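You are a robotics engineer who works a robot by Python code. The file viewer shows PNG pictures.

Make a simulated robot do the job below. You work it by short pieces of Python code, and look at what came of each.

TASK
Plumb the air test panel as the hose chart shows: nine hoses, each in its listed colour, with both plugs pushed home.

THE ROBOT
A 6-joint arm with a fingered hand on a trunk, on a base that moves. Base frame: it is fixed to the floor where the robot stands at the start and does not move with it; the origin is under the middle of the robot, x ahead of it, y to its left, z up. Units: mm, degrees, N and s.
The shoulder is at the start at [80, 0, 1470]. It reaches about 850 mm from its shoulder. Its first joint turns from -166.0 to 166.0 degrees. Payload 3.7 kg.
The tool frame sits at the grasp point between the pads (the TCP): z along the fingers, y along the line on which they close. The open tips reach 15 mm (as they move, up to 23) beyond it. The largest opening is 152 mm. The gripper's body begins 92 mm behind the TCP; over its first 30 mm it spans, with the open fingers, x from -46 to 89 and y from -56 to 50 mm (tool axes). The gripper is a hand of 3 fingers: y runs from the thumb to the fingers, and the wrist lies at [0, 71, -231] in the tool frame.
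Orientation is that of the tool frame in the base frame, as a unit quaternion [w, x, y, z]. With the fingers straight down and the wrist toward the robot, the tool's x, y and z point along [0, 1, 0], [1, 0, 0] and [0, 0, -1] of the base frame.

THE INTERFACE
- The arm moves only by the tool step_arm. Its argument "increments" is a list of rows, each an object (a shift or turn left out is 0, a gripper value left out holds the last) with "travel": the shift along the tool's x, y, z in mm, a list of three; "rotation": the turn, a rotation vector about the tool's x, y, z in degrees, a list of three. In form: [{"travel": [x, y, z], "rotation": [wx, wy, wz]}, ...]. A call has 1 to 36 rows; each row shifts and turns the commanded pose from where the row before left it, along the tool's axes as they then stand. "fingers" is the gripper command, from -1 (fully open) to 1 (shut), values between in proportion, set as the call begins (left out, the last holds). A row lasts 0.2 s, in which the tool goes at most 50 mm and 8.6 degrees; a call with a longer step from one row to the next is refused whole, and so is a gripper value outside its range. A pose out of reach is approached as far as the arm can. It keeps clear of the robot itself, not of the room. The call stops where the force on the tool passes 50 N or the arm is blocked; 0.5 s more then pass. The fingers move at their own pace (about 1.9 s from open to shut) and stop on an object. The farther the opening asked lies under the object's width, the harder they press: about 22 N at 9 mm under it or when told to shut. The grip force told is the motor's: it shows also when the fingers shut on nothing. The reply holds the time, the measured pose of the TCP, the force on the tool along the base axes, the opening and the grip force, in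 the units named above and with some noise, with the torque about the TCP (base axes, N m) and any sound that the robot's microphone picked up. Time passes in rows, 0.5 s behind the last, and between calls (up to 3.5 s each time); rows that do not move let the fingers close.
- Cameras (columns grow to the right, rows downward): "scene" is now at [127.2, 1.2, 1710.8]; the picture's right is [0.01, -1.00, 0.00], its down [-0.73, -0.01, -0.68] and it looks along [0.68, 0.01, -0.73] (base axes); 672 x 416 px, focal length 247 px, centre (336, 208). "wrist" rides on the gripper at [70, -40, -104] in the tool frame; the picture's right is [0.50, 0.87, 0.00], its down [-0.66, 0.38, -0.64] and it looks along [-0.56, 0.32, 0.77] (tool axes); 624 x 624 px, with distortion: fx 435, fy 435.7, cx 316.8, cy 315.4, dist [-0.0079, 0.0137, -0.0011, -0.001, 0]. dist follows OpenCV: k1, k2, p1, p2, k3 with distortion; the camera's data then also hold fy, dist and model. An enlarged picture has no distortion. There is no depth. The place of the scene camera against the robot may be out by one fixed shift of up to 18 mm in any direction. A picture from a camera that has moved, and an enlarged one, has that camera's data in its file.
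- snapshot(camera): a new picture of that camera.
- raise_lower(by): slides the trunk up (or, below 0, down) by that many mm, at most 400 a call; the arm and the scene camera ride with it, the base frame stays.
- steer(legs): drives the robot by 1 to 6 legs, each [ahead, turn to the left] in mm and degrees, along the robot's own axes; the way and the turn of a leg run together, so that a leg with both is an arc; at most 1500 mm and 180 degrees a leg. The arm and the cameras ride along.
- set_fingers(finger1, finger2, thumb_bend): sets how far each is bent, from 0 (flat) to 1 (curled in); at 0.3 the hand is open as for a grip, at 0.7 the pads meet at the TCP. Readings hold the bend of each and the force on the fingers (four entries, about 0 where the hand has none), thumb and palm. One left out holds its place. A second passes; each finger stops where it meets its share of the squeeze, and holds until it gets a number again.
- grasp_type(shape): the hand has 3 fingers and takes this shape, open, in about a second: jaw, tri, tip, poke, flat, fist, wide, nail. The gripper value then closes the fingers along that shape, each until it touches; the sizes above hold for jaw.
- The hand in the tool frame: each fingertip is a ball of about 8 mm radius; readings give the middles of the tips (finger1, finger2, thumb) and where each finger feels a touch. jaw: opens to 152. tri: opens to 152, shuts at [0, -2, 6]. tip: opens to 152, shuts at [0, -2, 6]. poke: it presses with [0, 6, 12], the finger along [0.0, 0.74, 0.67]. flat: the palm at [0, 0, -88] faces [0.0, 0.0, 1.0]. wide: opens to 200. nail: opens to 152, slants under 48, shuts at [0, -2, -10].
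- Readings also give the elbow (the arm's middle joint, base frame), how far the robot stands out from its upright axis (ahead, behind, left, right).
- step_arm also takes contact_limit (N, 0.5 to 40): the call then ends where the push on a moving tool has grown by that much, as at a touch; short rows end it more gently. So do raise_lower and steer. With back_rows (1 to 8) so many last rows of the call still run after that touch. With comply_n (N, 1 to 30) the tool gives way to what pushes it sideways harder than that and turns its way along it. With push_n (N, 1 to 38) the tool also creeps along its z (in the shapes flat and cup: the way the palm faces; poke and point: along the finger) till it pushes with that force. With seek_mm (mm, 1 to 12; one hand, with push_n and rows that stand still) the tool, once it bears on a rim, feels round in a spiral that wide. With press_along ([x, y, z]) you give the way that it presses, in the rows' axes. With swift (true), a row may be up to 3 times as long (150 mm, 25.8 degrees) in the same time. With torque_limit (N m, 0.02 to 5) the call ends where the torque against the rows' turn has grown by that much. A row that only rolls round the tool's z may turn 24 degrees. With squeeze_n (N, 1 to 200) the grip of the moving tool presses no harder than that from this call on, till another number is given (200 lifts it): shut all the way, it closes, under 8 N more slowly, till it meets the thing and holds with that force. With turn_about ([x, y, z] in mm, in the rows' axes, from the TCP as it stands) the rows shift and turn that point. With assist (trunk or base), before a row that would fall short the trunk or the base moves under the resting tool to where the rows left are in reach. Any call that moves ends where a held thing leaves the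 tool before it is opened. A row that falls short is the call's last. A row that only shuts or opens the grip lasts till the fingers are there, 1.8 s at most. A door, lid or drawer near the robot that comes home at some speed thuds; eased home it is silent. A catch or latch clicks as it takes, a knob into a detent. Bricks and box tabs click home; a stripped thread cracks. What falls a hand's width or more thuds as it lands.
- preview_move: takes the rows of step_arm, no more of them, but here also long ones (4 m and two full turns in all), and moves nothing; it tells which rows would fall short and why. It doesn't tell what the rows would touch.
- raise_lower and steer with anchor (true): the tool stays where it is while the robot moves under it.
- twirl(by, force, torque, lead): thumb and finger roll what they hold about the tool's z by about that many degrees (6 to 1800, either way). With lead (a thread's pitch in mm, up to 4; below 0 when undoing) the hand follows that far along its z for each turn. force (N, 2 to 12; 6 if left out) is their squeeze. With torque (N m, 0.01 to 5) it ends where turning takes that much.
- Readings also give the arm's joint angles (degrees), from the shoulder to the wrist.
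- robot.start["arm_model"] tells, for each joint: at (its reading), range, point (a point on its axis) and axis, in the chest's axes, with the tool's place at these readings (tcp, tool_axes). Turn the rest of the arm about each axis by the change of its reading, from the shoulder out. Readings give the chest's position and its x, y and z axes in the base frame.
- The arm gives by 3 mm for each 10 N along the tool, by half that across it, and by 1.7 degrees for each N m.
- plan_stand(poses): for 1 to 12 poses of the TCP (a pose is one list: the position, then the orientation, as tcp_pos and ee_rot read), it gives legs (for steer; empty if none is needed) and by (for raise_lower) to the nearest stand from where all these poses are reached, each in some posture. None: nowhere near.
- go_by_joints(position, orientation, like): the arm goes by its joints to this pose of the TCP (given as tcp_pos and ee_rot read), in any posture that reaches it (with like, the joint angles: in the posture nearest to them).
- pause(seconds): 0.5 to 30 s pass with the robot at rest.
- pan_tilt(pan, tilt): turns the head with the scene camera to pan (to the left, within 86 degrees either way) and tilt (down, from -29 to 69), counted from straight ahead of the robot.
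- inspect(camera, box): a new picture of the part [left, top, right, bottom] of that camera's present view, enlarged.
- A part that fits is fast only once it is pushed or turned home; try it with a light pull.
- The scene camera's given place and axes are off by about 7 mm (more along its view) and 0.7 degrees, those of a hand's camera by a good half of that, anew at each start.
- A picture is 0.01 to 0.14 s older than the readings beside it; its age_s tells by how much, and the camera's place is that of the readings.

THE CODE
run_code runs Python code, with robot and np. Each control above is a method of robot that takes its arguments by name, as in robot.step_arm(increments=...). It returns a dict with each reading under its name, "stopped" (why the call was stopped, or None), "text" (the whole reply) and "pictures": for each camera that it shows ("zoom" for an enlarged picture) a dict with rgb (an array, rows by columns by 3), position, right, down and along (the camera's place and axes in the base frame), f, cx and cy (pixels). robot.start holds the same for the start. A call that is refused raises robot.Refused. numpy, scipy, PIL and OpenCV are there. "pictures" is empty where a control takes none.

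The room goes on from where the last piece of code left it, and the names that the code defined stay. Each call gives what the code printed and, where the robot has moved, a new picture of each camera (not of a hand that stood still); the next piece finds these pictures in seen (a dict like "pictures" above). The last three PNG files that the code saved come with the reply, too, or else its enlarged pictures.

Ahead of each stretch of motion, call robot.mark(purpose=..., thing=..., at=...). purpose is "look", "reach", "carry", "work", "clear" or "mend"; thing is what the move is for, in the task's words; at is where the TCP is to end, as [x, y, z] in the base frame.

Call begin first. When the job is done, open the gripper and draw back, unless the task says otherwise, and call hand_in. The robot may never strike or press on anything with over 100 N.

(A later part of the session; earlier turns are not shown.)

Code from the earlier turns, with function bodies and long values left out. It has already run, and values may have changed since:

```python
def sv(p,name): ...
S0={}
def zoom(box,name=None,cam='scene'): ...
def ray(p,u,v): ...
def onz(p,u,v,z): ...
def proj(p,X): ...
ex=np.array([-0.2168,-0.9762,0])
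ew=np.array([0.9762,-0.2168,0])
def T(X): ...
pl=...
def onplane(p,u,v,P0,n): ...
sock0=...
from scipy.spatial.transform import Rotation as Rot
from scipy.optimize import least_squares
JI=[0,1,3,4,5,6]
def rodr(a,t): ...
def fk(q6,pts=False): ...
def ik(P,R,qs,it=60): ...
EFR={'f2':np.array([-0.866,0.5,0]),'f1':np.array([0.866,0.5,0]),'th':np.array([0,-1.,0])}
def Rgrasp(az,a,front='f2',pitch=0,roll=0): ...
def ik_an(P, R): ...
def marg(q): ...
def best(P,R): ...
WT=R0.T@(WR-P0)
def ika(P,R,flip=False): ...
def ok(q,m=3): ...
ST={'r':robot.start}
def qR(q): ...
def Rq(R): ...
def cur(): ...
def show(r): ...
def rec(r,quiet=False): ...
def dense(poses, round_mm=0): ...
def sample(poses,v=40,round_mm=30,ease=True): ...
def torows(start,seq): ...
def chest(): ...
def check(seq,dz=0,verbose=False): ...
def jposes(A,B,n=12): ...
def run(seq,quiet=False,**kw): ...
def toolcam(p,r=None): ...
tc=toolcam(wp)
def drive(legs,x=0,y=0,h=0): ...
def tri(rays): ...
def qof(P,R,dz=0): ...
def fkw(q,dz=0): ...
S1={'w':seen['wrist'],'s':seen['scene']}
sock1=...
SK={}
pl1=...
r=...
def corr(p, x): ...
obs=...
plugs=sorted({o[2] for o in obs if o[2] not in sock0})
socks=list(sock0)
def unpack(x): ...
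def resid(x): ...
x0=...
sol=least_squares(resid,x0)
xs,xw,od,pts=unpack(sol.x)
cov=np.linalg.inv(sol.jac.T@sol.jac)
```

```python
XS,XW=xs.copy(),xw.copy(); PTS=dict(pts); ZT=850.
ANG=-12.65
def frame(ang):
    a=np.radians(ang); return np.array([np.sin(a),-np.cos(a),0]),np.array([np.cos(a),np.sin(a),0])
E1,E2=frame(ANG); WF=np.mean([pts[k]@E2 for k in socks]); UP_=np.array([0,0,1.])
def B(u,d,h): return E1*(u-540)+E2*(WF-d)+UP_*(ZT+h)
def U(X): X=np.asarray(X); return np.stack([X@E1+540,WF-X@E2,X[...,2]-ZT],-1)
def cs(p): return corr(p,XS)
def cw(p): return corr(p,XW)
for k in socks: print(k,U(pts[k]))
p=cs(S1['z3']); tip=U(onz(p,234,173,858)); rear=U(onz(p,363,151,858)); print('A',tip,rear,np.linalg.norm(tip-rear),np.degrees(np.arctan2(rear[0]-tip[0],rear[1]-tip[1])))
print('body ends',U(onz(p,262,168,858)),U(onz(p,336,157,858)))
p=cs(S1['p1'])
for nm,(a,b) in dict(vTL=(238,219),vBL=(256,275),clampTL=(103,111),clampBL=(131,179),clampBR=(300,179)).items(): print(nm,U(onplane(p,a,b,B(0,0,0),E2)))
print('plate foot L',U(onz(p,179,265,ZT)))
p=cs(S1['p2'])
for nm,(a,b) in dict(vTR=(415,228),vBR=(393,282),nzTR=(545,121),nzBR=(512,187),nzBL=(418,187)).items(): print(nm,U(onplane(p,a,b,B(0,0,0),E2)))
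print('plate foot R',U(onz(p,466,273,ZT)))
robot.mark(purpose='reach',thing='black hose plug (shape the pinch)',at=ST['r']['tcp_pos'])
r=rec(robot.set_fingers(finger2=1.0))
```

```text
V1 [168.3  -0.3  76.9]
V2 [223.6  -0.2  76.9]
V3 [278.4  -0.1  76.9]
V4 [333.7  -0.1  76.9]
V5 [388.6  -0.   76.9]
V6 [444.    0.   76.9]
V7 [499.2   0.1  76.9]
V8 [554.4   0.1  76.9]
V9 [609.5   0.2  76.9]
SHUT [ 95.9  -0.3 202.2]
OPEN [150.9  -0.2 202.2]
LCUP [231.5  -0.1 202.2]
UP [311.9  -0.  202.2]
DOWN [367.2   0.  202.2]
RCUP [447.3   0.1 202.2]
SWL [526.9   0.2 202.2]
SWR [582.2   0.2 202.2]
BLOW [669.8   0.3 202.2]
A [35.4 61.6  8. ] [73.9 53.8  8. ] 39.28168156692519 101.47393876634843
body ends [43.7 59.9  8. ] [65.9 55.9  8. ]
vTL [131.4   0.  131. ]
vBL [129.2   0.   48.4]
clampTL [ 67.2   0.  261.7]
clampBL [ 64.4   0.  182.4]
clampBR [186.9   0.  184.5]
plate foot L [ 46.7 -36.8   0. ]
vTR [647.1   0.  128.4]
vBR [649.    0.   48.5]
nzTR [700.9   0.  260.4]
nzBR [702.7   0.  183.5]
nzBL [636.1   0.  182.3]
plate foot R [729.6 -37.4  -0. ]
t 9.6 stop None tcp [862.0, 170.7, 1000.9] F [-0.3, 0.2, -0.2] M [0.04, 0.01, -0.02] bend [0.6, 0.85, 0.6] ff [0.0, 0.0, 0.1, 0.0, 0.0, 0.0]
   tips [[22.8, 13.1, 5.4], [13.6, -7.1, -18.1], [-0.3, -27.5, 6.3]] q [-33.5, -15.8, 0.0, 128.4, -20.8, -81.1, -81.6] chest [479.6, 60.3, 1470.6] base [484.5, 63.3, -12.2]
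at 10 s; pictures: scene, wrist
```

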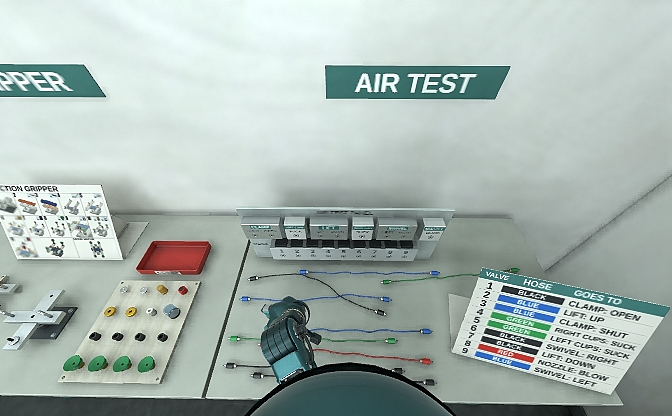

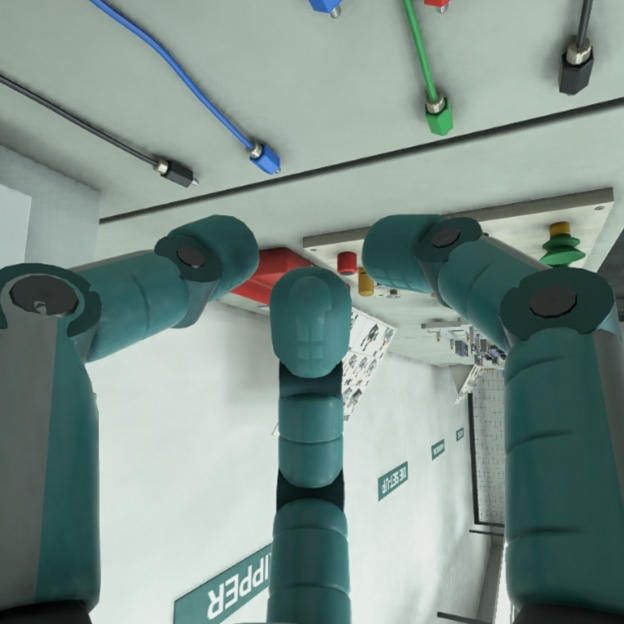

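```python
print(seen['wrist']['position'],S1['w']['position'])
r=robot.preview_move(increments=[{'travel':[0,0,0]}]); print(r['text'])
p=robot.snapshot(camera='wrist')['pictures']['wrist']; sv(p,'w.png'); print(p['position'])
print(qof(*cur()), fkw(np.array(ST['r']['joint angles'])[JI])[0])
```

```text
[ 783.9   69.2 1029.3] [ 784.8   69.6 1029.7]
every row is in reach
fingertips at the last pose, as now bent (base frame): [[841.0, 180.0, 988.0], [849.0, 153.0, 1005.0], [877.0, 152.0, 988.0]]
[ 783.9   69.2 1029.3]
[-33.6 -16.  128.5 -21.  -81.1 -81.4] [ 862.8  171.2 1001.2]
at 10 s; pictures: scene, wrist, w.png
```

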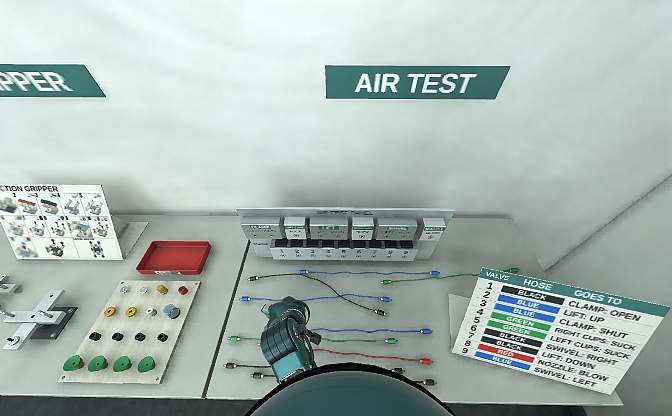

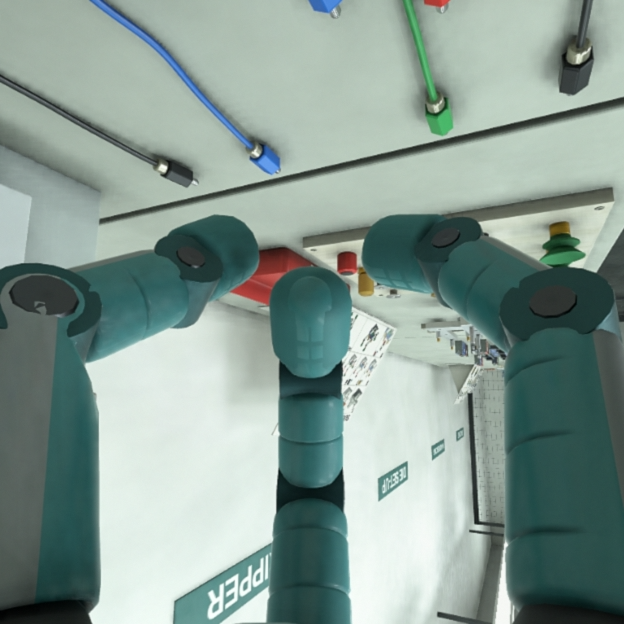

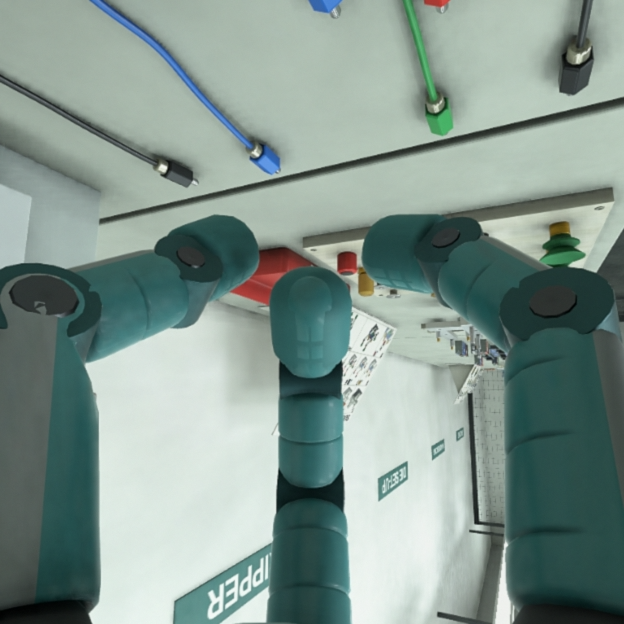

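```python
print('chart',[U(tri([ray(cs(S0['full']),*a),ray(cs(S1['s']),*b)])[0]) for a,b in (((449,174),(482,268)),((585,212),(671,305)),((423,244),(452,352)),((538,287),(611,393)))], U(onz(cs(S1['hs']),476,167,ZT)))
BOX=[((129,-37,48),(649,0,130)),((140,-37,130),(640,-3,152)),((64,-37,182),(703,0,262)),((46,-47,0),(730,-37,292))]
def segpts(a,b,r,n=5): return [np.r_[np.array(a)+(np.array(b)-np.array(a))*t,r] for t in np.linspace(0,1,n)]
def handpts(front,rp=27,frontpts=None):
    S=[]
    for k,e in EFR.items():
        if k==front: J=frontpts or [(-25,-35),(5,-27),(33,-45),(36.5,-94)]
        else: J=[(rp+0.6,4),(rp+10,-25),(rp+29-(27-rp)*-0.2,-50),(36.5,-94)]
        J=[e*r+np.array([0,0,z]) for r,z in J]
        S+=segpts(J[0],J[1],9.5,4)+segpts(J[1],J[2],11,4)+segpts(J[2],J[3],12,5)
    for z in (-96,-115,-134):
        for t in np.radians(np.arange(0,360,20)): S.append(np.array([41*np.cos(t),41*np.sin(t),z,9]))
    S+=segpts((0,0,-146),(0,71,-231),42,5)+[np.array([0,71,-231,52.])]
    S+=[np.array([75,-43,-112,19.])]+segpts((75,-43,-115),(35,-20,-140),9,3)
    return np.array(S)
HP={k:handpts(k) for k in EFR}
EXTRA=[]
def clear(P,R,front,table=True,arm=True,dz=0):
    S=HP[front]; X=S[:,:3]@R.T+P; rad=S[:,3]
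    if arm:
        q=qof(P,R,dz)
        if q is not None:
            c,A=chest(); J=fk(q,True)[2]; el=c+[0,0,dz]+A@J[2][0]; wr=c+[0,0,dz]+A@J[4][0]; fa=c+[0,0,dz]+A@J[3][0]
            X=np.vstack([X,[fa+(wr-fa)*t for t in np.linspace(0,1,4)],[el]]); rad=np.r_[rad,[48]*4,60]
    Y=U(X); out=[]
    for a,b in BOX+EXTRA:
        dd=np.maximum(np.array(a)-Y,Y-np.array(b)); dist=np.linalg.norm(np.maximum(dd,0),axis=1)+np.minimum(dd.max(1),0)-rad
        out.append((dist.min(),int(dist.argmin())))
    return min(out),(Y[:,2]-rad).min()
def PCt(front,r=20): return -r/2*EFR[front]+np.array([0,0,6.])
def gpose(u,d,h,az,a=40,front='f2',roll=0,pitch=0,r=20):
    R=Rgrasp(az+ANG,a+pitch,front)
    if roll:
        f=np.array([np.cos(np.radians(az+ANG)),np.sin(np.radians(az+ANG)),0]); R=rodr(f,np.radians(roll))@R
    return B(u,d,h)-R@PCt(front,r),R
for az in (101,95,90,85):
    g=gpose(59,57,11,az); print(az,clear(*g,'f2'),qof(*g),qof(*g,-40))
for nm,g in (('V1',gpose(168,16,77,0)),('V2',gpose(223,16,77,0)),('V5',gpose(388,16,77,0)),('V9',gpose(609,16,77,0))): print(nm,clear(*g,'f2'),qof(*g),qof(*g,-40))
print(U(cur()[0]),U(chest()[0]))
```

```text
chart [array([754.9, 142.5, 262.4]), array([1171. ,  235.7,  261.1]), array([726.4, 285.6,  -5.2]), array([1136.2,  383.4,   -0.5])] [766.4 102.6   0. ]
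101 ((np.float64(-7.956093218455408), 87), np.float64(0.5891593978409446)) None [ -24.3   31.7   46.6    9.5  -41.7 -129.2]
95 ((np.float64(-0.019548770529354442), 87), np.float64(0.5891593978409446)) [ -25.5   35.    30.6    4.   -28.3 -119.9] [ -25.5   29.    51.5    2.8  -43.1 -118.4]
90 ((np.float64(7.000000003307832), 69), np.float64(0.5891593978409446)) [ -26.7   32.    36.6   -3.6  -31.1 -108.4] [ -26.7   27.2   54.7   -2.7  -44.5 -109.6]
85 ((np.float64(9.020767318345872), 35), np.float64(0.5891593978409446)) [-28.   29.8  40.6 -10.2 -33.7 -98. ] [ -28.    25.7   57.2   -7.9  -46.1 -101. ]
V1 ((np.float64(6.842981725912296), 8), np.float64(66.58915939784094)) [-35.2  31.3  53.3 -36.7 -92.6 -11.4] [ -35.2   30.    64.4  -37.4 -100.5  -17.3]
V2 ((np.float64(6.842981725912296), 8), np.float64(66.58915939784094)) [-29.3  24.5  65.  -37.4 -93.  -19.1] [ -29.3   24.    74.6  -38.  -100.2  -24.7]
V5 ((np.float64(6.842981725912296), 8), np.float64(66.58915939784094)) [ -7.2  14.2  81.  -35.9 -84.3 -40.2] [ -7.2  14.5  89.4 -35.7 -91.3 -45.2]
V9 ((np.float64(6.842981725912523), 8), np.float64(66.58915939784094)) [ 24.6  20.6  71.3 -26.6 -64.7 -66.5] [ 24.6  20.4  80.3 -25.1 -72.6 -70.7]
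[184.7 242.8 150.9] [376.1 591.7 620.6]
at 10 s; pictures: none, as the robot has not moved
```

```python
EXTRA=[((725,100,0),(1200,390,30)),((725,190,0),(1200,390,140)),((745,135,120),(1200,300,270))]
LOG=[]
def rec(r,quiet=False):
    ST['r']=r; LOG.append({k:v for k,v in r.items() if k not in('pictures',)}|{'wpos':(r['pictures'].get('wrist') or {}).get('position')})
    if not quiet: show(r)
    return r
CH=np.array([479.4,60.4,1470.3]); 
def cur_fk():
    return fkw(np.array(ST['r']['joint angles'])[JI])
def cur():
    r=ST['r']; P=np.array(r['tcp_pos'],float); return 0.5*P+0.5*cur_fk()[0],qR(r['ee_rot'])
def chk(seq,front,dz=0):
    okk=check(seq,dz); cl=[clear(P,R,front,dz=dz) for P,R in seq]
    c=min(x[0] for x in cl); print('clear panel %.1f (pt %d) table %.1f'%(c[0],c[1],min(x[1] for x in cl)))
    return okk and c[0]>1
g=gpose(59+25,57+3,11+42,92)
seq=sample([cur(),g])
if chk(seq,'f2'):
    robot.mark(purpose='reach',thing='black hose, left plug',at=[float(x) for x in g[0]])
    r=run(seq); print(g[0],cur_fk()[0])
```

```text
rows 8 margin 21.6 qmin [ -32.  -14.   60.  -19.  -79. -117.] qmax [-23.  25. 125.   2. -47. -84.] maxstep 13.1
clear panel -2.2 (pt 34) table 42.6
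at 10 s; pictures: none, as the robot has not moved
```

```python
g=gpose(66,66,11+40,91)
seq=sample([cur(),g],v=36)
if chk(seq,'f2'):
    robot.mark(purpose='reach',thing='black hose, left plug',at=[float(x) for x in g[0]])
    r=run(seq); print(g[0],cur_fk()[0])
    P,R=cur(); print(np.degrees(Rot.from_matrix(R@g[1].T).as_rotvec()))
```

```text
rows 9 margin 21.2 qmin [ -33.  -14.   59.  -20.  -80. -112.] qmax [-26.  25. 126.  -1. -46. -83.] maxstep 11.9
clear panel 9.8 (pt 34) table 40.6
t 11.9 stop None tcp [1062.5, 251.7, 911.7] F [0.0, -0.9, -0.1] M [0.01, -0.03, -0.02] bend [0.6, 1.0, 0.36] ff [0.1, 0.0, 0.0, 0.0, 0.0, 0.0]
   tips [[22.8, 13.1, 5.4], [18.6, -11.2, -47.0], [-0.3, -27.5, 6.3]] q [-25.9, 25.2, 0.0, 58.2, -0.8, -45.9, -112.0] chest [479.6, 60.5, 1470.6] base [484.5, 63.3, -12.2]
[1061.3  251.5  912. ] [1063.1  251.2  912.9]
[0.3 0.1 0.1]
at 12 s; pictures: scene, wrist
```

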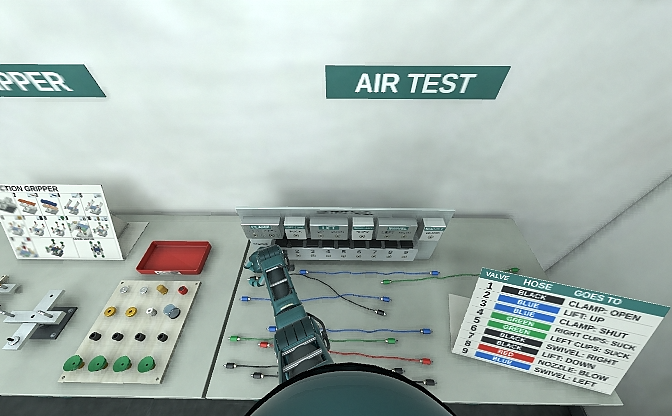

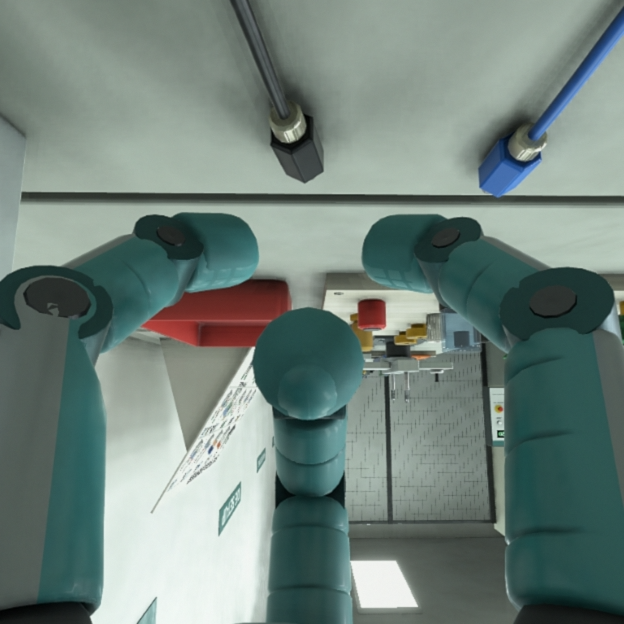

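```python
S2={'w':seen['wrist']}
print(toolcam(S2['w'])['position'])
S2['a']=zoom([243,88,347,192],'a.png',cam='wrist')
S2['c']=zoom([462,108,566,212],'c.png',cam='wrist')
```

```text
[  70.5  -39.9 -104.3]
at 12 s; pictures: a.png, c.png
```

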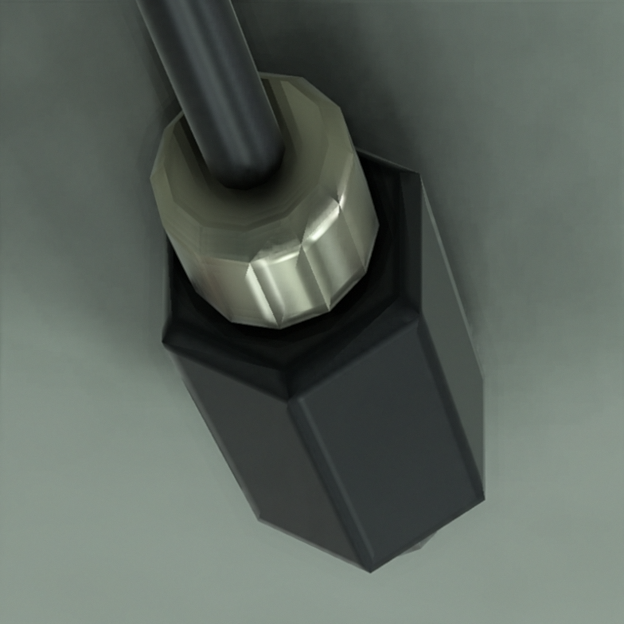

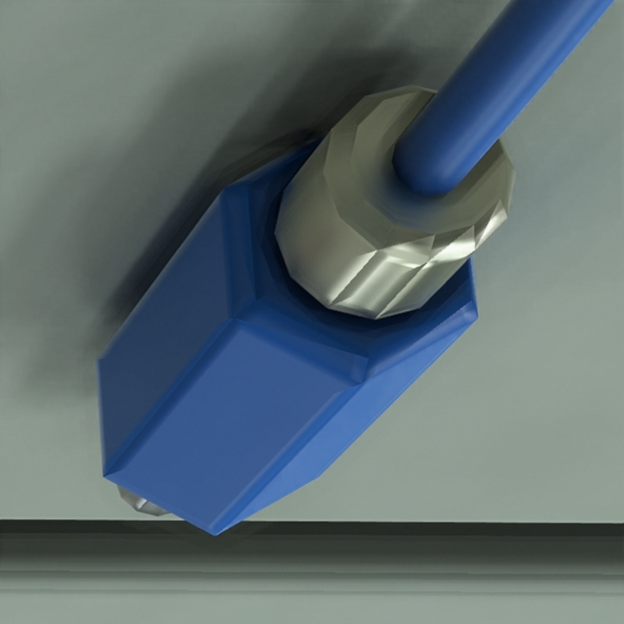

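```python
def plugR(az,pitch,roll):
    # columns: axis (toward tip), left, up ; az in the panel frame
    return Rot.from_euler('ZYX',[az+ANG,-pitch,roll],degrees=True).as_matrix()
def hexc(C,R,k,end,Rc,L):
    t=np.radians(60*k)   # k=0: left corner, 1: upper left, 2: upper right, 3: right
    return C+R@np.array([end*L/2,Rc*np.cos(t),Rc*np.sin(t)])
cA=[(S2['a'],[(3,-1,164,343),(2,-1,290,399),(1,-1,420,315),(0,-1,420,173),(3,1,258,517),(2,1,371,572),(1,1,484,499),(0,1,484,378)])]
cC=[(S2['c'],[(3,-1,224,188),(2,-1,232,320),(1,-1,358,384),(0,-1,478,317),(3,1,98,361),(2,1,104,476),(1,1,215,535)]),
    (S1['z2'],[(3,-1,243,300),(2,-1,290,319),(1,-1,338,276),(0,-1,341,213),(2,1,376,390),(1,1,423,351),(0,1,425,291)])]
def fit2():
    def res(x):
        Rc,L=x[:2];R=[]
        for j,cc in enumerate((cA,cC)):
            y=x[2+6*j:8+6*j];C=B(*y[:3]);Rp=plugR(*y[3:])
            for p,cs_ in cc:
                for k,e,u,v in cs_: R+=list((proj(cw(p),hexc(C,Rp,k,e,Rc,L))-[u,v])/3)
        return np.array(R)
    s=least_squares(res,[9,22,55,58,8,100,0,-20,47,132,8,90,0,0]); print(s.cost,s.x[:2],s.x[2:8],s.x[8:]); print(s.fun.round(1))
fit2()
```

```text
769.6253719672925 [ 7.7 21.9] [ 59.1  58.4  11.1 100.2  -3.9 -29.9] [ 42.5 135.2   6.3  92.7  -5.7  18.9]
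[ -0.1  -1.2   0.3   0.6   0.    0.6  -0.3  -0.3   1.1   0.3   0.2   0.1
  -0.4   0.7  -0.7  -0.8  -3.9   6.9   3.3   4.8   4.2  -3.1  -3.   -9.6
  -4.2   0.2   2.4  -1.4   2.7  -9.3   4.9 -16.3  -6.9  -3.9  -6.3  12.3
   5.5  16.   -2.4  -6.7  -2.1   8.3   9.5  12.1]
at 12 s; pictures: none, as the robot has not moved
```

```python
def fitplug(p,cs_,x0,Rc=8.,L=22.7,xw=None):
    q=corr(p,XW if xw is None else xw)
    def res(y):
        C=B(*y[:3]);Rp=plugR(*y[3:6]); return np.ravel([proj(q,hexc(C,Rp,k,e,Rc,L))-[u,v] for k,e,u,v in cs_])
    s=least_squares(res,x0); return s.x,np.sqrt(np.mean(s.fun**2))
for Rc,L in ((8,22),(8,23),(8,24),(8.5,24)):
  print(Rc,L)
  print('  ',fitplug(*cA[0],[55,58,8,100,0,-20],Rc,L))
  for c in cC: print('  ',fitplug(*c,[47,132,8,90,0,0],Rc,L))
  cH=(S1['z1'],[(3,-1,258,268),(2,-1,268,350),(1,-1,362,367),(0,-1,452,299),(2,1,246,491),(1,1,333,509),(0,1,418,450),(3,1,238,415)])
  print('  ',fitplug(*cH,[54,333,8,90,0,0],Rc,L))
```

```text
8 22
   (array([ 54. ,  58.3,   8.1, 100.5,  -2.9, -29.9]), np.float64(1.4646067746971605))
   (array([ 44. , 135.1,   8. ,  93.3,  -2.8,  30.1]), np.float64(0.6614580985055052))
   (array([ 40.8, 130.9,   5.1,  88.1,  -3.5, -29.5]), np.float64(0.9881269931715732))
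   (array([ 51. , 334.3,   6.5,  90.1,  -3. ,  29.6]), np.float64(0.9324617871741958))
8 23
   (array([ 53.5,  58.3,   7.8, 100.1,  -4. , -29.8]), np.float64(1.826675254455941))
   (array([ 43.2, 135.5,   7.6,  94.1,  -3.8,  30.2]), np.float64(1.1196558325509822))
   (array([ 39.3, 129.9,   4.1,  86.9,  -4.7, -29.7]), np.float64(1.2814089199519143))
   (array([ 50. , 334.5,   5.8,  90.4,  -4.4,  29.5]), np.float64(1.1672825256912251))
8 24
   (array([ 53. ,  58.3,   7.5,  99.7,  -5.1, -29.8]), np.float64(2.210495482774252))
   (array([ 42.5, 135.8,   7.1,  94.9,  -4.8,  30.2]), np.float64(1.5700891489300335))
   (array([ 38. , 129. ,   3.1,  85.8,  -5.9, -29.8]), np.float64(1.5527170432469137))
   (array([ 49.1, 334.6,   5.1,  90.7,  -5.6,  29.3]), np.float64(1.4181341834799908))
8.5 24
   (array([ 45.1,  58. ,   2.9, 100.3,  -3.6, -29.9]), np.float64(1.6722128079118062))
   (array([ 34.3, 139.9,   2.6,  93.8,  -3.4,  30.2]), np.float64(0.9279752999013361))
   (array([ 23.6, 119.9,  -6.5,  87.4,  -4.3, -29.6]), np.float64(1.1626503186203796))
   (array([ 34.7, 336.9,  -4.8,  90.3,  -3.8,  29.5]), np.float64(1.0661600041730368))
at 12 s; pictures: none, as the robot has not moved
```

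```python
np.set_printoptions(precision=2)
for L in (19,20,21,22):
    print(L,[ (lambda r:(r[0].round(1).tolist(),round(r[1],2)))(fitplug(*c,x,8,L)) for c,x in ((cA[0],[55,58,8,100,0,-30]),(cC[0],[47,132,8,90,0,30]),(cC[1],[47,132,8,90,0,-30]),(cH,[54,333,8,90,0,30]))])
r=ST['r']; tc=toolcam(r['pictures']['wrist'],r); print(tc['position'],tc['right'],tc['down'],tc['along'])
tc=toolcam(robot.start['pictures']['wrist'],robot.start); print(tc['position'])
print(r['pictures']['wrist']['position'],S2['w']['position'],S2['a']['position'])
np.set_printoptions(precision=1)
```

```text
19 [([56.0, 58.4, 9.3, 102.1, 1.2, -30.0], np.float64(1.54)), ([46.9, 133.6, 9.7, 90.3, 0.8, 30.2], np.float64(1.6)), ([47.1, 135.0, 9.5, 92.2, 0.8, -29.1], np.float64(0.77)), ([55.0, 333.7, 9.4, 89.0, 1.7, 30.4], np.float64(1.17))]
20 [([55.2, 58.3, 8.9, 101.5, -0.3, -30.0], np.float64(1.19)), ([45.8, 134.2, 9.1, 91.4, -0.5, 30.2], np.float64(0.88)), ([44.7, 133.4, 7.8, 90.7, -0.7, -29.2], np.float64(0.55)), ([53.5, 334.0, 8.3, 89.4, -0.0, 30.1], np.float64(0.85))]
21 [([54.6, 58.3, 8.5, 101.0, -1.6, -29.9], np.float64(1.2)), ([44.9, 134.7, 8.5, 92.4, -1.7, 30.1], np.float64(0.44)), ([42.6, 132.0, 6.4, 89.4, -2.2, -29.4], np.float64(0.7)), ([52.2, 334.2, 7.3, 89.7, -1.6, 29.8], np.float64(0.78))]
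22 [([54.0, 58.3, 8.1, 100.5, -2.9, -29.9], np.float64(1.46)), ([44.0, 135.1, 8.0, 93.3, -2.8, 30.1], np.float64(0.66)), ([40.8, 130.9, 5.1, 88.1, -3.5, -29.5], np.float64(0.99)), ([51.0, 334.3, 6.5, 90.1, -3.0, 29.6], np.float64(0.93))]
Traceback (most recent call last):
  File "code29", line 4, in <module>
    r=ST['r']; tc=toolcam(r['pictures']['wrist'],r); print(tc['position'],tc['right'],tc['down'],tc['along'])
                          ~~~~~~~~~~~~~^^^^^^^^^
KeyError: 'wrist'
at 12 s; pictures: none, as the robot has not moved
```

```python
RC,LB=8.,20.3
CT=np.array([70,-39.8,-104.8]); _R=np.array([[0.501,0.866,0.001],[-0.662,0.383,-0.644],[-0.558,0.322,0.765]]).T; _U,_,_V=np.linalg.svd(_R); RT=_U@_V
def tool_of(p):
    Rc=np.array([p['right'],p['down'],p['along']]).T; U_,_,V_=np.linalg.svd(Rc); R=U_@V_@RT.T
    return np.array(p['position'])-R@CT,R
def in_tool(p):
    q=dict(p); q['position']=CT.copy(); q['right'],q['down'],q['along']=RT.T; return q
hexobs=[(S2['a'],'AL',-30,cA[0][1],1),(S2['c'],'CL',30,cC[0][1],1),(S1['z2'],'CL',-30,cC[1][1],0),(S1['z1'],'HL',30,cH[1],0)]
obs=[o for o in obs if not(o[0]=='w' and o[2] in('HL','CL'))]
n0=len(sol.x)
def resid2(x):
    R=list(resid(x[:n0])); xs,xw,od,pts=unpack(x[:n0]); azs=dict(zip(('AL','CL','HL'),x[n0:n0+3])); nz=x[n0+3:].reshape(-1,6)
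    for p,k,roll,cc,j in hexobs:
        q=corr(p,xw+nz[j])
        for kk,e,u,v in cc: R+=list((proj(q,hexc(pts[k],plugR(azs[k],0,roll),kk,e,RC,LB))-[u,v])/2)
    R+=list((nz/[.5,.5,.5,.1,.1,.1]).ravel())
    q=corr(in_tool(S2['w']),xw)
    R.append((proj(q,[11.25,-7.2,4])[0]-310)/0.7); R.append((proj(q,[15.8,-9.1,-90])[0]-310)/3)
    return np.array(R)
sol2=least_squares(resid2,np.r_[sol.x,101,91,90,np.zeros(12)]); xs,xw,od,pts=unpack(sol2.x[:n0])
cov=np.linalg.inv(sol2.jac.T@sol2.jac)
np.set_printoptions(precision=2)
print(sol2.cost,len(sol2.fun),xs,xw,sol2.x[12:18],np.sqrt(np.diag(cov))[:18],sol2.x[n0:],sol2.fun[-2:])
q=corr(in_tool(S2['w']),xw)
for t in ST['r']['fingertips']: print(t,proj(q,t), 8*435/((np.array(t)-q['position'])@q['along']))
np.set_printoptions(precision=1)
```

```text
23.58792303819143 229 [-3.94  1.71 -9.65 -0.88 -0.07  0.11] [ 0.57 -0.44 -1.29 -0.43  0.08 -0.01] [ 851.85  928.62 1053.95  -12.63 1045.57 1045.49] [3.75 2.82 3.59 0.09 0.2  0.25 0.4  2.42 1.95 0.13 0.18 0.13 2.54 2.94
 2.91 0.32 2.83 2.89] [101.38  91.22  89.56   0.08  -0.11  -0.14   0.01   0.04   0.01  -0.14
   0.24   0.28  -0.1   -0.05  -0.03] [ 0.75 -1.06]
[22.8, 13.1, 5.4] [389.41 247.85] 27.01258263162514
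[18.6, -11.2, -47.0] [308.42 354.96] 41.70569890141046
[-0.3, -27.5, 6.3] [231.97 245.11] 26.920873066054977
at 12 s; pictures: none, as the robot has not moved
```

```python
XS,XW=xs.copy(),xw.copy(); PTS=dict(pts); ZT=851.5
WF=np.mean([pts[k]@E2 for k in socks])
yA,e=fitplug(*cA[0],[55,58,8,100,0,-30],RC,LB); print(yA,e)
for az,ro in ((93,0),(94,3),(96,4),(94,-3)):
    g=gpose(yA[0]+3.3,yA[1]-0.6,10,az,roll=ro,r=17.5); print(az,ro,clear(*g,'f2'),qof(*g))
r=rec(robot.set_fingers(finger1=0.62,thumb_bend=0.62))
```

```text
[ 55.6  58.7   8.  101.4  -0.3 -29.8] 1.1600194591374229
93 0 ((np.float64(3.828182004467635), 87), np.float64(-1.214307437413595)) [ -26.    32.8   34.9    0.8  -30.2 -115.1]
94 3 ((np.float64(-3.415777585033993), 87), np.float64(-2.4628986513831705)) [ -25.2   37.6   26.     4.9  -29.  -119.4]
96 4 ((np.float64(-8.081376033888546), 87), np.float64(-2.877459485119175)) None
94 -3 ((np.float64(8.309538845161526), 36), np.float64(-2.4621191027466693)) [ -26.3   30.4   38.7   -0.1  -28.8 -115.6]
t 12.8 stop None tcp [1062.5, 251.9, 912.0] F [0.7, -0.7, 0.7] M [0.03, 0.0, 0.01] bend [0.62, 1.0, 0.63] ff [0.0, 0.0, 0.1, 0.0, 0.0, 0.1]
   tips [[20.5, 11.8, 6.4], [18.6, -11.2, -47.0], [0.2, -17.7, -0.6]] q [-26.0, 25.1, 0.0, 58.3, -1.0, -45.9, -111.8] chest [479.4, 60.5, 1470.6] base [484.5, 63.3, -12.2]
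at 13 s; pictures: scene, wrist
```

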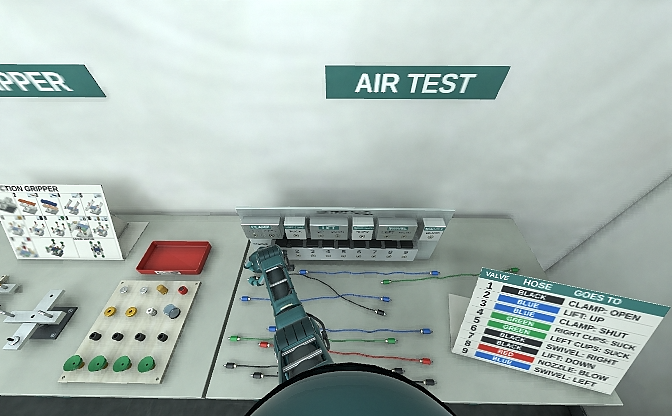

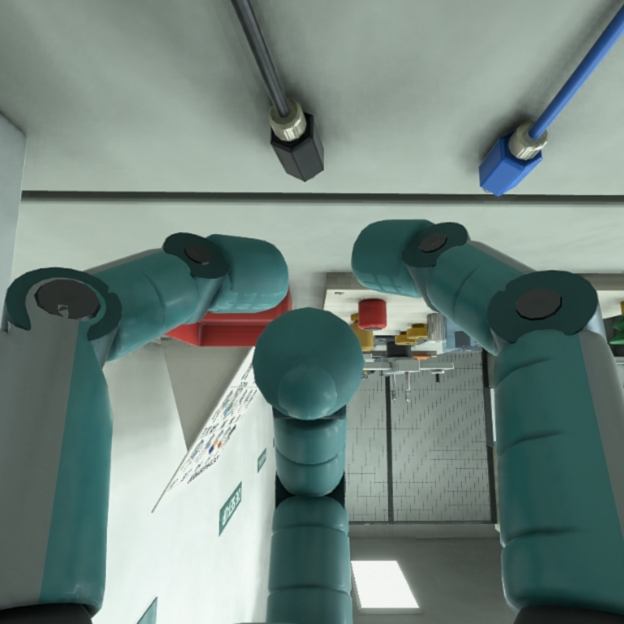

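```python
print(ST['r']['text'])
r=rec(robot.pause(seconds=0.6))
```

```text
time_s: 12.8
tcp_pos: [1062.5, 251.9, 912.0]
ee_rot: [0.202, -0.383, 0.857, 0.279]
ft_force: [0.7, -0.7, 0.7]
mean force: [0.12, -0.14, -0.17]
moment: [0.03, 0.0, 0.01]
finger_gap: 20.2
finger_force: 0.1
shape: fingers
bend: [0.62, 1.0, 0.63]
finger forces: [0.0, 0.0, 0.1, 0.0, 0.0, 0.1]
fingertips: [[20.5, 11.8, 6.4], [18.6, -11.2, -47.0], [0.2, -17.7, -0.6]]
joint angles: [-26.0, 25.1, 0.0, 58.3, -1.0, -45.9, -111.8]
elbow: [727.0, 85.4, 1177.6]
trunk travel left (down, up): [-831.0, 9.0]
robot x, y, heading: [484.5, 63.3, -12.2]
stands out: [592.0, 268.0, 324.0, 304.0]
chest position: [479.4, 60.5, 1470.6]
chest axes: [[0.9765, -0.2155, 0.0], [0.2155, 0.9765, -0.0001], [0.0, 0.0001, 1.0]]
head pan, tilt: [0.7, 47.2]
t 13.4 stop None tcp [1062.5, 251.9, 912.0] F [-0.3, -0.4, 0.2] M [0.0, -0.01, 0.02] bend [0.62, 1.0, 0.63] ff [0.0, 0.0, 0.1, 0.1, 0.0, 0.1]
   tips [[20.5, 11.8, 6.4], [18.6, -11.2, -47.0], [0.3, -16.1, 0.2]] q [-26.0, 25.1, 0.0, 58.3, -1.0, -45.9, -111.8] chest [479.4, 60.5, 1470.6] base [484.5, 63.3, -12.2]
at 13 s; pictures: scene, wrist
```

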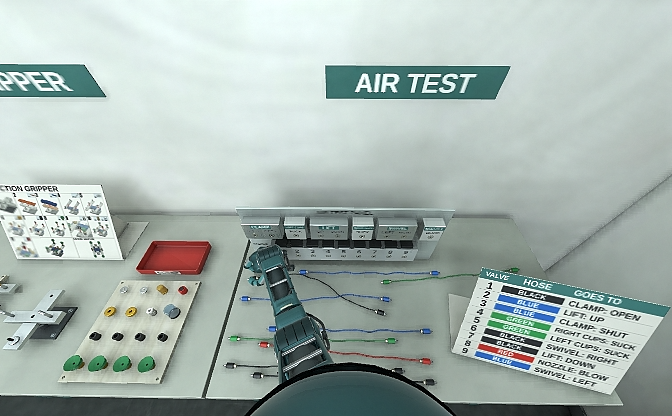

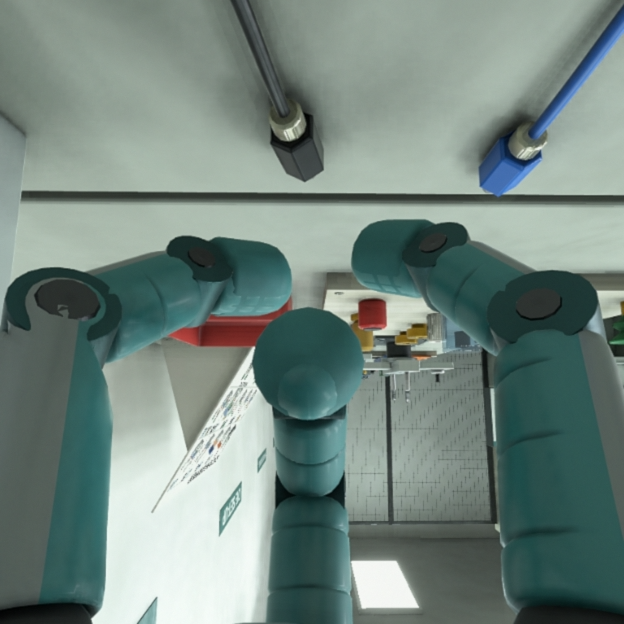

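```python
r=rec(robot.set_fingers(thumb_bend=0.58))
```

```text
t 14.3 stop None tcp [1062.5, 251.9, 912.0] F [0.0, 1.1, -1.0] M [0.0, 0.0, 0.02] bend [0.62, 1.0, 0.58] ff [0.0, 0.0, 0.1, 0.1, 0.0, 0.0]
   tips [[20.5, 11.8, 6.4], [18.6, -11.2, -47.0], [0.3, -24.9, -0.3]] q [-26.0, 25.1, 0.0, 58.3, -1.0, -45.9, -111.8] chest [479.5, 60.5, 1470.6] base [484.5, 63.3, -12.2]
at 14 s; pictures: scene, wrist
```

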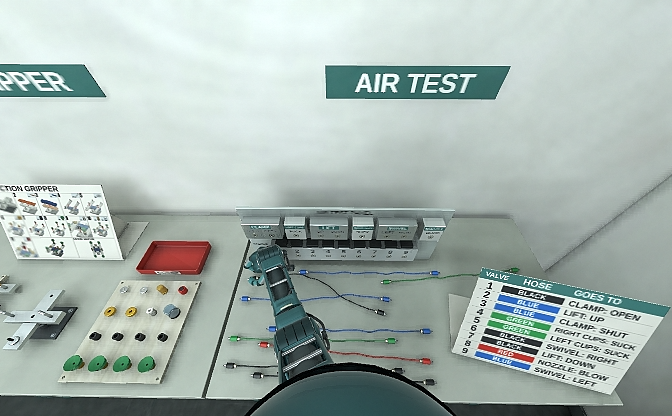

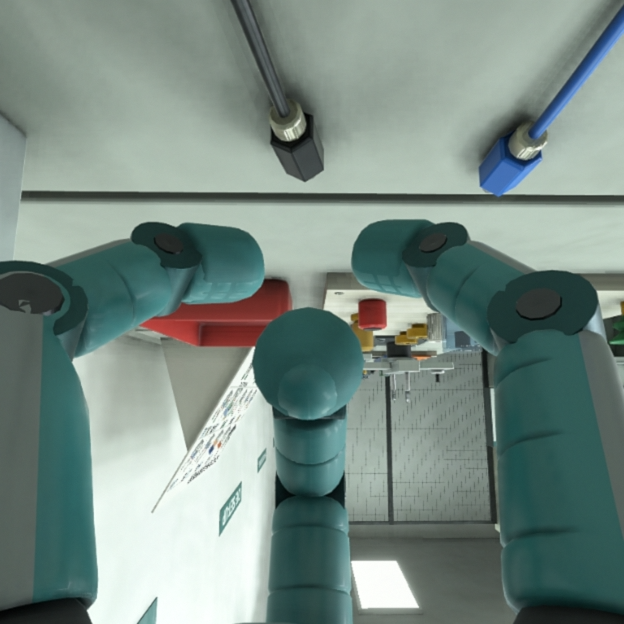

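```python
def tipsat(front,r=17.3):
    th=np.array([0,-r,0.])
    if front=='f2': return EFR['f1']*r+[0,0,6.2],th      # left, right
    if front=='f1': return th,EFR['f2']*r+[0,0,6.2]
    return EFR['f2']*r+[0,0,6.2],EFR['f1']*r+[0,0,6.2]
def gframe(front,a=40,r=17.3):
    # grip frame in tool coordinates: origin between the tips; columns fwd,left,up
    l,rr=tipsat(front,r); s=(l-rr)/np.linalg.norm(l-rr)
    z=np.array([0,0,1.]); z=z-s*(z@s); z/=np.linalg.norm(z); e=np.cross(z,s)
    if e@EFR[front]<0: e=-e
    a=np.radians(a); f=z*np.sin(a)+e*np.cos(a); n=-z*np.cos(a)+e*np.sin(a)
    G=np.array([f,s,n]).T; assert np.linalg.det(G)>0
    return (l+rr)/2,G
def gpose(u,d,h,az,a=40,front='f2',roll=0,pitch=0,r=17.3):
    c,G=gframe(front,a,r); R=plugR(az,pitch,roll)@G.T
    return B(u,d,h)-R@c,R
def handpts(front,rp=24):
    S=[]
    for k,e in EFR.items():
        if k==front: J=[(-21,-47),(6,-33),(35,-47),(36.5,-94)]; r0=9
        elif k=='th': J=[(rp,0),(rp+16,-26),(rp+35,-52),(36.5,-94)]; r0=8
        else: J=[(rp,6),(rp+13,-23),(rp+29,-49),(36.5,-94)]; r0=8
        J=[e*r+np.array([0,0,z]) for r,z in J]
        S+=[np.r_[J[0],r0]]+segpts(J[0]*.7+J[1]*.3,J[1],9.5,3)+segpts(J[1],J[2],11,4)+segpts(J[2],J[3],12,5)
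    for z in (-96,-115,-134):
        for t in np.radians(np.arange(0,360,20)): S.append(np.array([41*np.cos(t),41*np.sin(t),z,9]))
    S+=segpts((0,0,-146),(0,71,-231),42,5)+[np.array([0,71,-231,52.])]
    S+=[np.array([75,-43,-112,19.])]+segpts((75,-43,-115),(35,-20,-140),9,3)
    return np.array(S)
HP={k:handpts(k) for k in EFR}
for fr in ('f2','f1'):
    c,G=gframe(fr); print(fr,'cam',G.T@(CT-c),'wrist',G.T@(WT-c),'camdir',(G.T@RT[:,2]).round(2))
def zrange(g):
    z=[dz for dz in range(-250,10,10) if ok(qof(*g,dz))]
    return (z[0],z[-1]) if z else None
TG={'AL':(58,58,10,78),'AL2':(58,58,10,88),'BL':(246,45,10,55),'CL':(49,134,10,91),'DL':(553,65,10,90),'DL2':(553,65,10,80),'EL':(48,260,10,90),'HL':(56,334,10,90),'IL':(143,357,10,90),'AR':(515,173,10,-115),'AR2':(515,173,10,-100),'BR':(733,28,10,-90),'BR2':(733,28,10,-75),'BR3':(660,80,10,-65),'CR':(538,128,10,-90),'ER':(538,260,10,-90),'FR':(654,232,10,-90),'IR':(633,367,10,-90),'HR':(550,340,10,-90)}
for k in socks: u_=U(PTS[k]); TG[k]=(u_[0],13,u_[2],0)
for k,t in TG.items():
    s=''
    for fr in ('f2','f1'):
        g=gpose(*t,front=fr); c=clear(*g,fr,arm=False); s+='   %s %-12s cl %5.1f(%d) tb %4.1f'%(fr,zrange(g),c[0][0],c[0][1],c[1])
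    print('%-5s'%k,s)
```

```text
f2 cam [-123.   -21.3   34.8] wrist [-121.3   12.6  213. ] camdir [ 1.   0.1 -0.2]
f1 cam [-21.   89.9 101.9] wrist [-121.3  -12.6  213. ] camdir [ 0.2 -0.7 -0.7]
AL       f2 (-250, -10)  cl  -2.0(87) tb -1.1   f1 (-170, -30)  cl  18.8(98) tb -1.1
AL2      f2 (-250, -30)  cl -14.7(87) tb -1.1   f1 (-160, -60)  cl  -2.5(98) tb -1.1
BL       f2 (-250, 0)    cl  11.6(50) tb -1.1   f1 (-130, 0)    cl  33.4(4) tb -1.1
CL       f2 (-250, 0)    cl  56.1(87) tb -1.1   f1 (-110, 0)    cl  67.1(98) tb -1.1
DL       f2 None         cl -11.9(87) tb -1.1   f1 (-140, -140) cl   0.2(98) tb -1.1
DL2      f2 (-250, -160) cl   2.0(87) tb -1.1   f1 (-120, -100) cl  21.5(98) tb -1.1
EL       f2 (-250, 0)    cl 183.2(87) tb -1.1   f1 (-100, 0)    cl 195.2(98) tb -1.1
HL       f2 (-240, 0)    cl 257.1(87) tb -1.1   f1 (-120, 0)    cl 269.2(98) tb -1.1
IL       f2 (-200, 0)    cl 280.1(87) tb -1.1   f1 (-90, 0)     cl 292.2(98) tb -1.1
AR       f2 (-20, 0)     cl  58.1(98) tb -1.1   f1 (-230, -40)  cl  56.9(99) tb -1.1
AR2      f2 (-20, 0)     cl  87.3(98) tb -1.1   f1 (-240, 0)    cl  55.0(99) tb -1.1
BR       f2 (-210, -140) cl -36.8(98) tb -1.1   f1 (-250, -100) cl -44.2(93) tb -1.1
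BR2      f2 (-230, -90)  cl  -4.9(98) tb -1.1   f1 (-250, -60)  cl -22.2(89) tb -1.1
BR3      f2 (-170, 0)    cl  49.8(26) tb -1.1   f1 (-250, 0)    cl -16.8(99) tb -1.1
CR       f2 (-50, 0)     cl  63.2(98) tb -1.1   f1 (-250, 0)    cl  12.5(99) tb -1.1
ER       f2 (-20, 0)     cl 173.1(8) tb -1.1   f1 (-230, 0)    cl 144.5(99) tb -1.1
FR       f2 (-80, 0)     cl  57.1(8) tb -1.1   f1 (-250, 0)    cl  57.1(21) tb -1.1
IR       f2 (-110, 0)    cl  78.1(8) tb -1.1   f1 (-210, 0)    cl  78.1(21) tb -1.1
HR       f2 (-50, 0)     cl 161.1(8) tb -1.1   f1 (-190, 0)    cl 161.1(21) tb -1.1
V1       f2 (-140, 0)    cl   2.1(8) tb 66.1   f1 (-250, 0)    cl   2.1(21) tb 66.1
V2       f2 (-140, 0)    cl   2.1(8) tb 66.1   f1 (-220, 0)    cl   2.1(21) tb 66.1
V3       f2 (-150, 0)    cl   2.1(8) tb 66.1   f1 (-200, 0)    cl   2.1(21) tb 66.1
V4       f2 (-160, 0)    cl   2.1(8) tb 66.1   f1 (-180, 0)    cl   2.1(21) tb 66.1
V5       f2 (-180, 0)    cl   2.1(8) tb 66.1   f1 (-170, 0)    cl   2.1(21) tb 66.1
V6       f2 (-190, 0)    cl   2.1(8) tb 66.1   f1 (-160, 0)    cl   2.1(21) tb 66.1
V7       f2 (-210, 0)    cl   2.1(8) tb 66.1   f1 (-150, 0)    cl   2.1(21) tb 66.1
V8       f2 (-230, 0)    cl   2.1(8) tb 66.1   f1 (-140, 0)    cl   2.1(21) tb 66.1
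V9       f2 (-250, 0)    cl   2.1(8) tb 66.1   f1 (-140, 0)    cl   2.1(21) tb 66.1
SHUT     f2 (-20, 0)     cl   0.7(8) tb 191.4   f1 (-170, 0)    cl   0.7(21) tb 191.4
OPEN     f2 (-20, 0)     cl   0.7(8) tb 191.4   f1 (-130, 0)    cl   0.7(21) tb 191.4
LCUP     f2 (-20, 0)     cl   0.7(8) tb 191.4   f1 (-90, 0)     cl   0.7(21) tb 191.4
UP       f2 (-30, 0)     cl   0.7(8) tb 191.4   f1 (-70, 0)     cl   0.7(21) tb 191.4
DOWN     f2 (-50, 0)     cl   0.7(8) tb 191.4   f1 (-50, 0)     cl   0.7(21) tb 191.4
RCUP     f2 (-70, 0)     cl   0.7(8) tb 191.4   f1 (-30, 0)     cl   0.7(21) tb 191.4
SWL      f2 (-100, 0)    cl   0.7(8) tb 191.4   f1 (-20, 0)     cl   0.7(21) tb 191.4
SWR      f2 (-120, 0)    cl   0.7(8) tb 191.4   f1 (-20, 0)     cl   0.7(21) tb 191.4
BLOW     f2 (-180, 0)    cl   0.7(8) tb 191.4   f1 (-30, 0)     cl   0.7(21) tb 191.4
at 14 s; pictures: none, as the robot has not moved
```

```python
A0=42
def tipsnow():
    t=np.array(ST['r']['fingertips']); return t[0],t[2]
def gp2(u,d,h,az,roll=0,pitch=0,a=None):
    # pose that puts the middle between the present tips at (u,d,h)
    c,G=gframe('f2',a or A0); R=plugR(az,pitch,roll)@G.T; l,rr=tipsnow()
    return B(u,d,h)-R@((l+rr)/2),R
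def tipsU(P=None,R=None):
    if P is None: P,R=cur()
    return np.array([U(P+R@t) for t in tipsnow()])
g=gp2(59.4,60,14,76); print(tipsU(*g))
seq=sample([cur(),gp2(60,62,30,77),g],v=22,round_mm=10)
gl=gp2(59.4,60,8,76); print(clear(*gl,'f2'),qof(*gl))
if chk(seq,'f2'):
    robot.mark(purpose='reach',thing='black hose, left plug',at=[float(x) for x in gl[0]])
    r=run(seq); print(tipsU(),tipsU(*cur_fk()))
```

```text
[[54.6 80.6 15. ]
 [64.2 39.4 13. ]]
((np.float64(3.645061936471393), 86), np.float64(-0.650320153563257)) [ -25.6   37.8   24.8    1.1  -31.5 -104.5]
rows 6 margin 28.9 qmin [ -26.   26.   31.   -1.  -46. -111.] qmax [ -26.   36.   57.    1.  -35. -104.] maxstep 7.5
clear panel 3.6 (pt 86) table 5.3
t 15.9 stop None tcp [1068.8, 260.0, 876.3] F [-0.8, 0.8, -0.2] M [0.01, 0.0, 0.01] bend [0.62, 1.0, 0.58] ff [0.1, 0.0, 0.1, 0.1, 0.0, 0.0]
   tips [[20.5, 11.8, 6.4], [18.6, -11.2, -47.0], [0.3, -24.9, -0.3]] q [-25.7, 35.1, 0.0, 32.1, 1.1, -36.2, -104.9] chest [479.6, 60.5, 1470.6] base [484.5, 63.3, -12.2]
[[54.6 82.3 15.5]
 [63.8 40.9 13.4]] [[54.7 82.4 15.5]
 [63.9 41.1 13.6]]
at 16 s; pictures: scene, wrist
```

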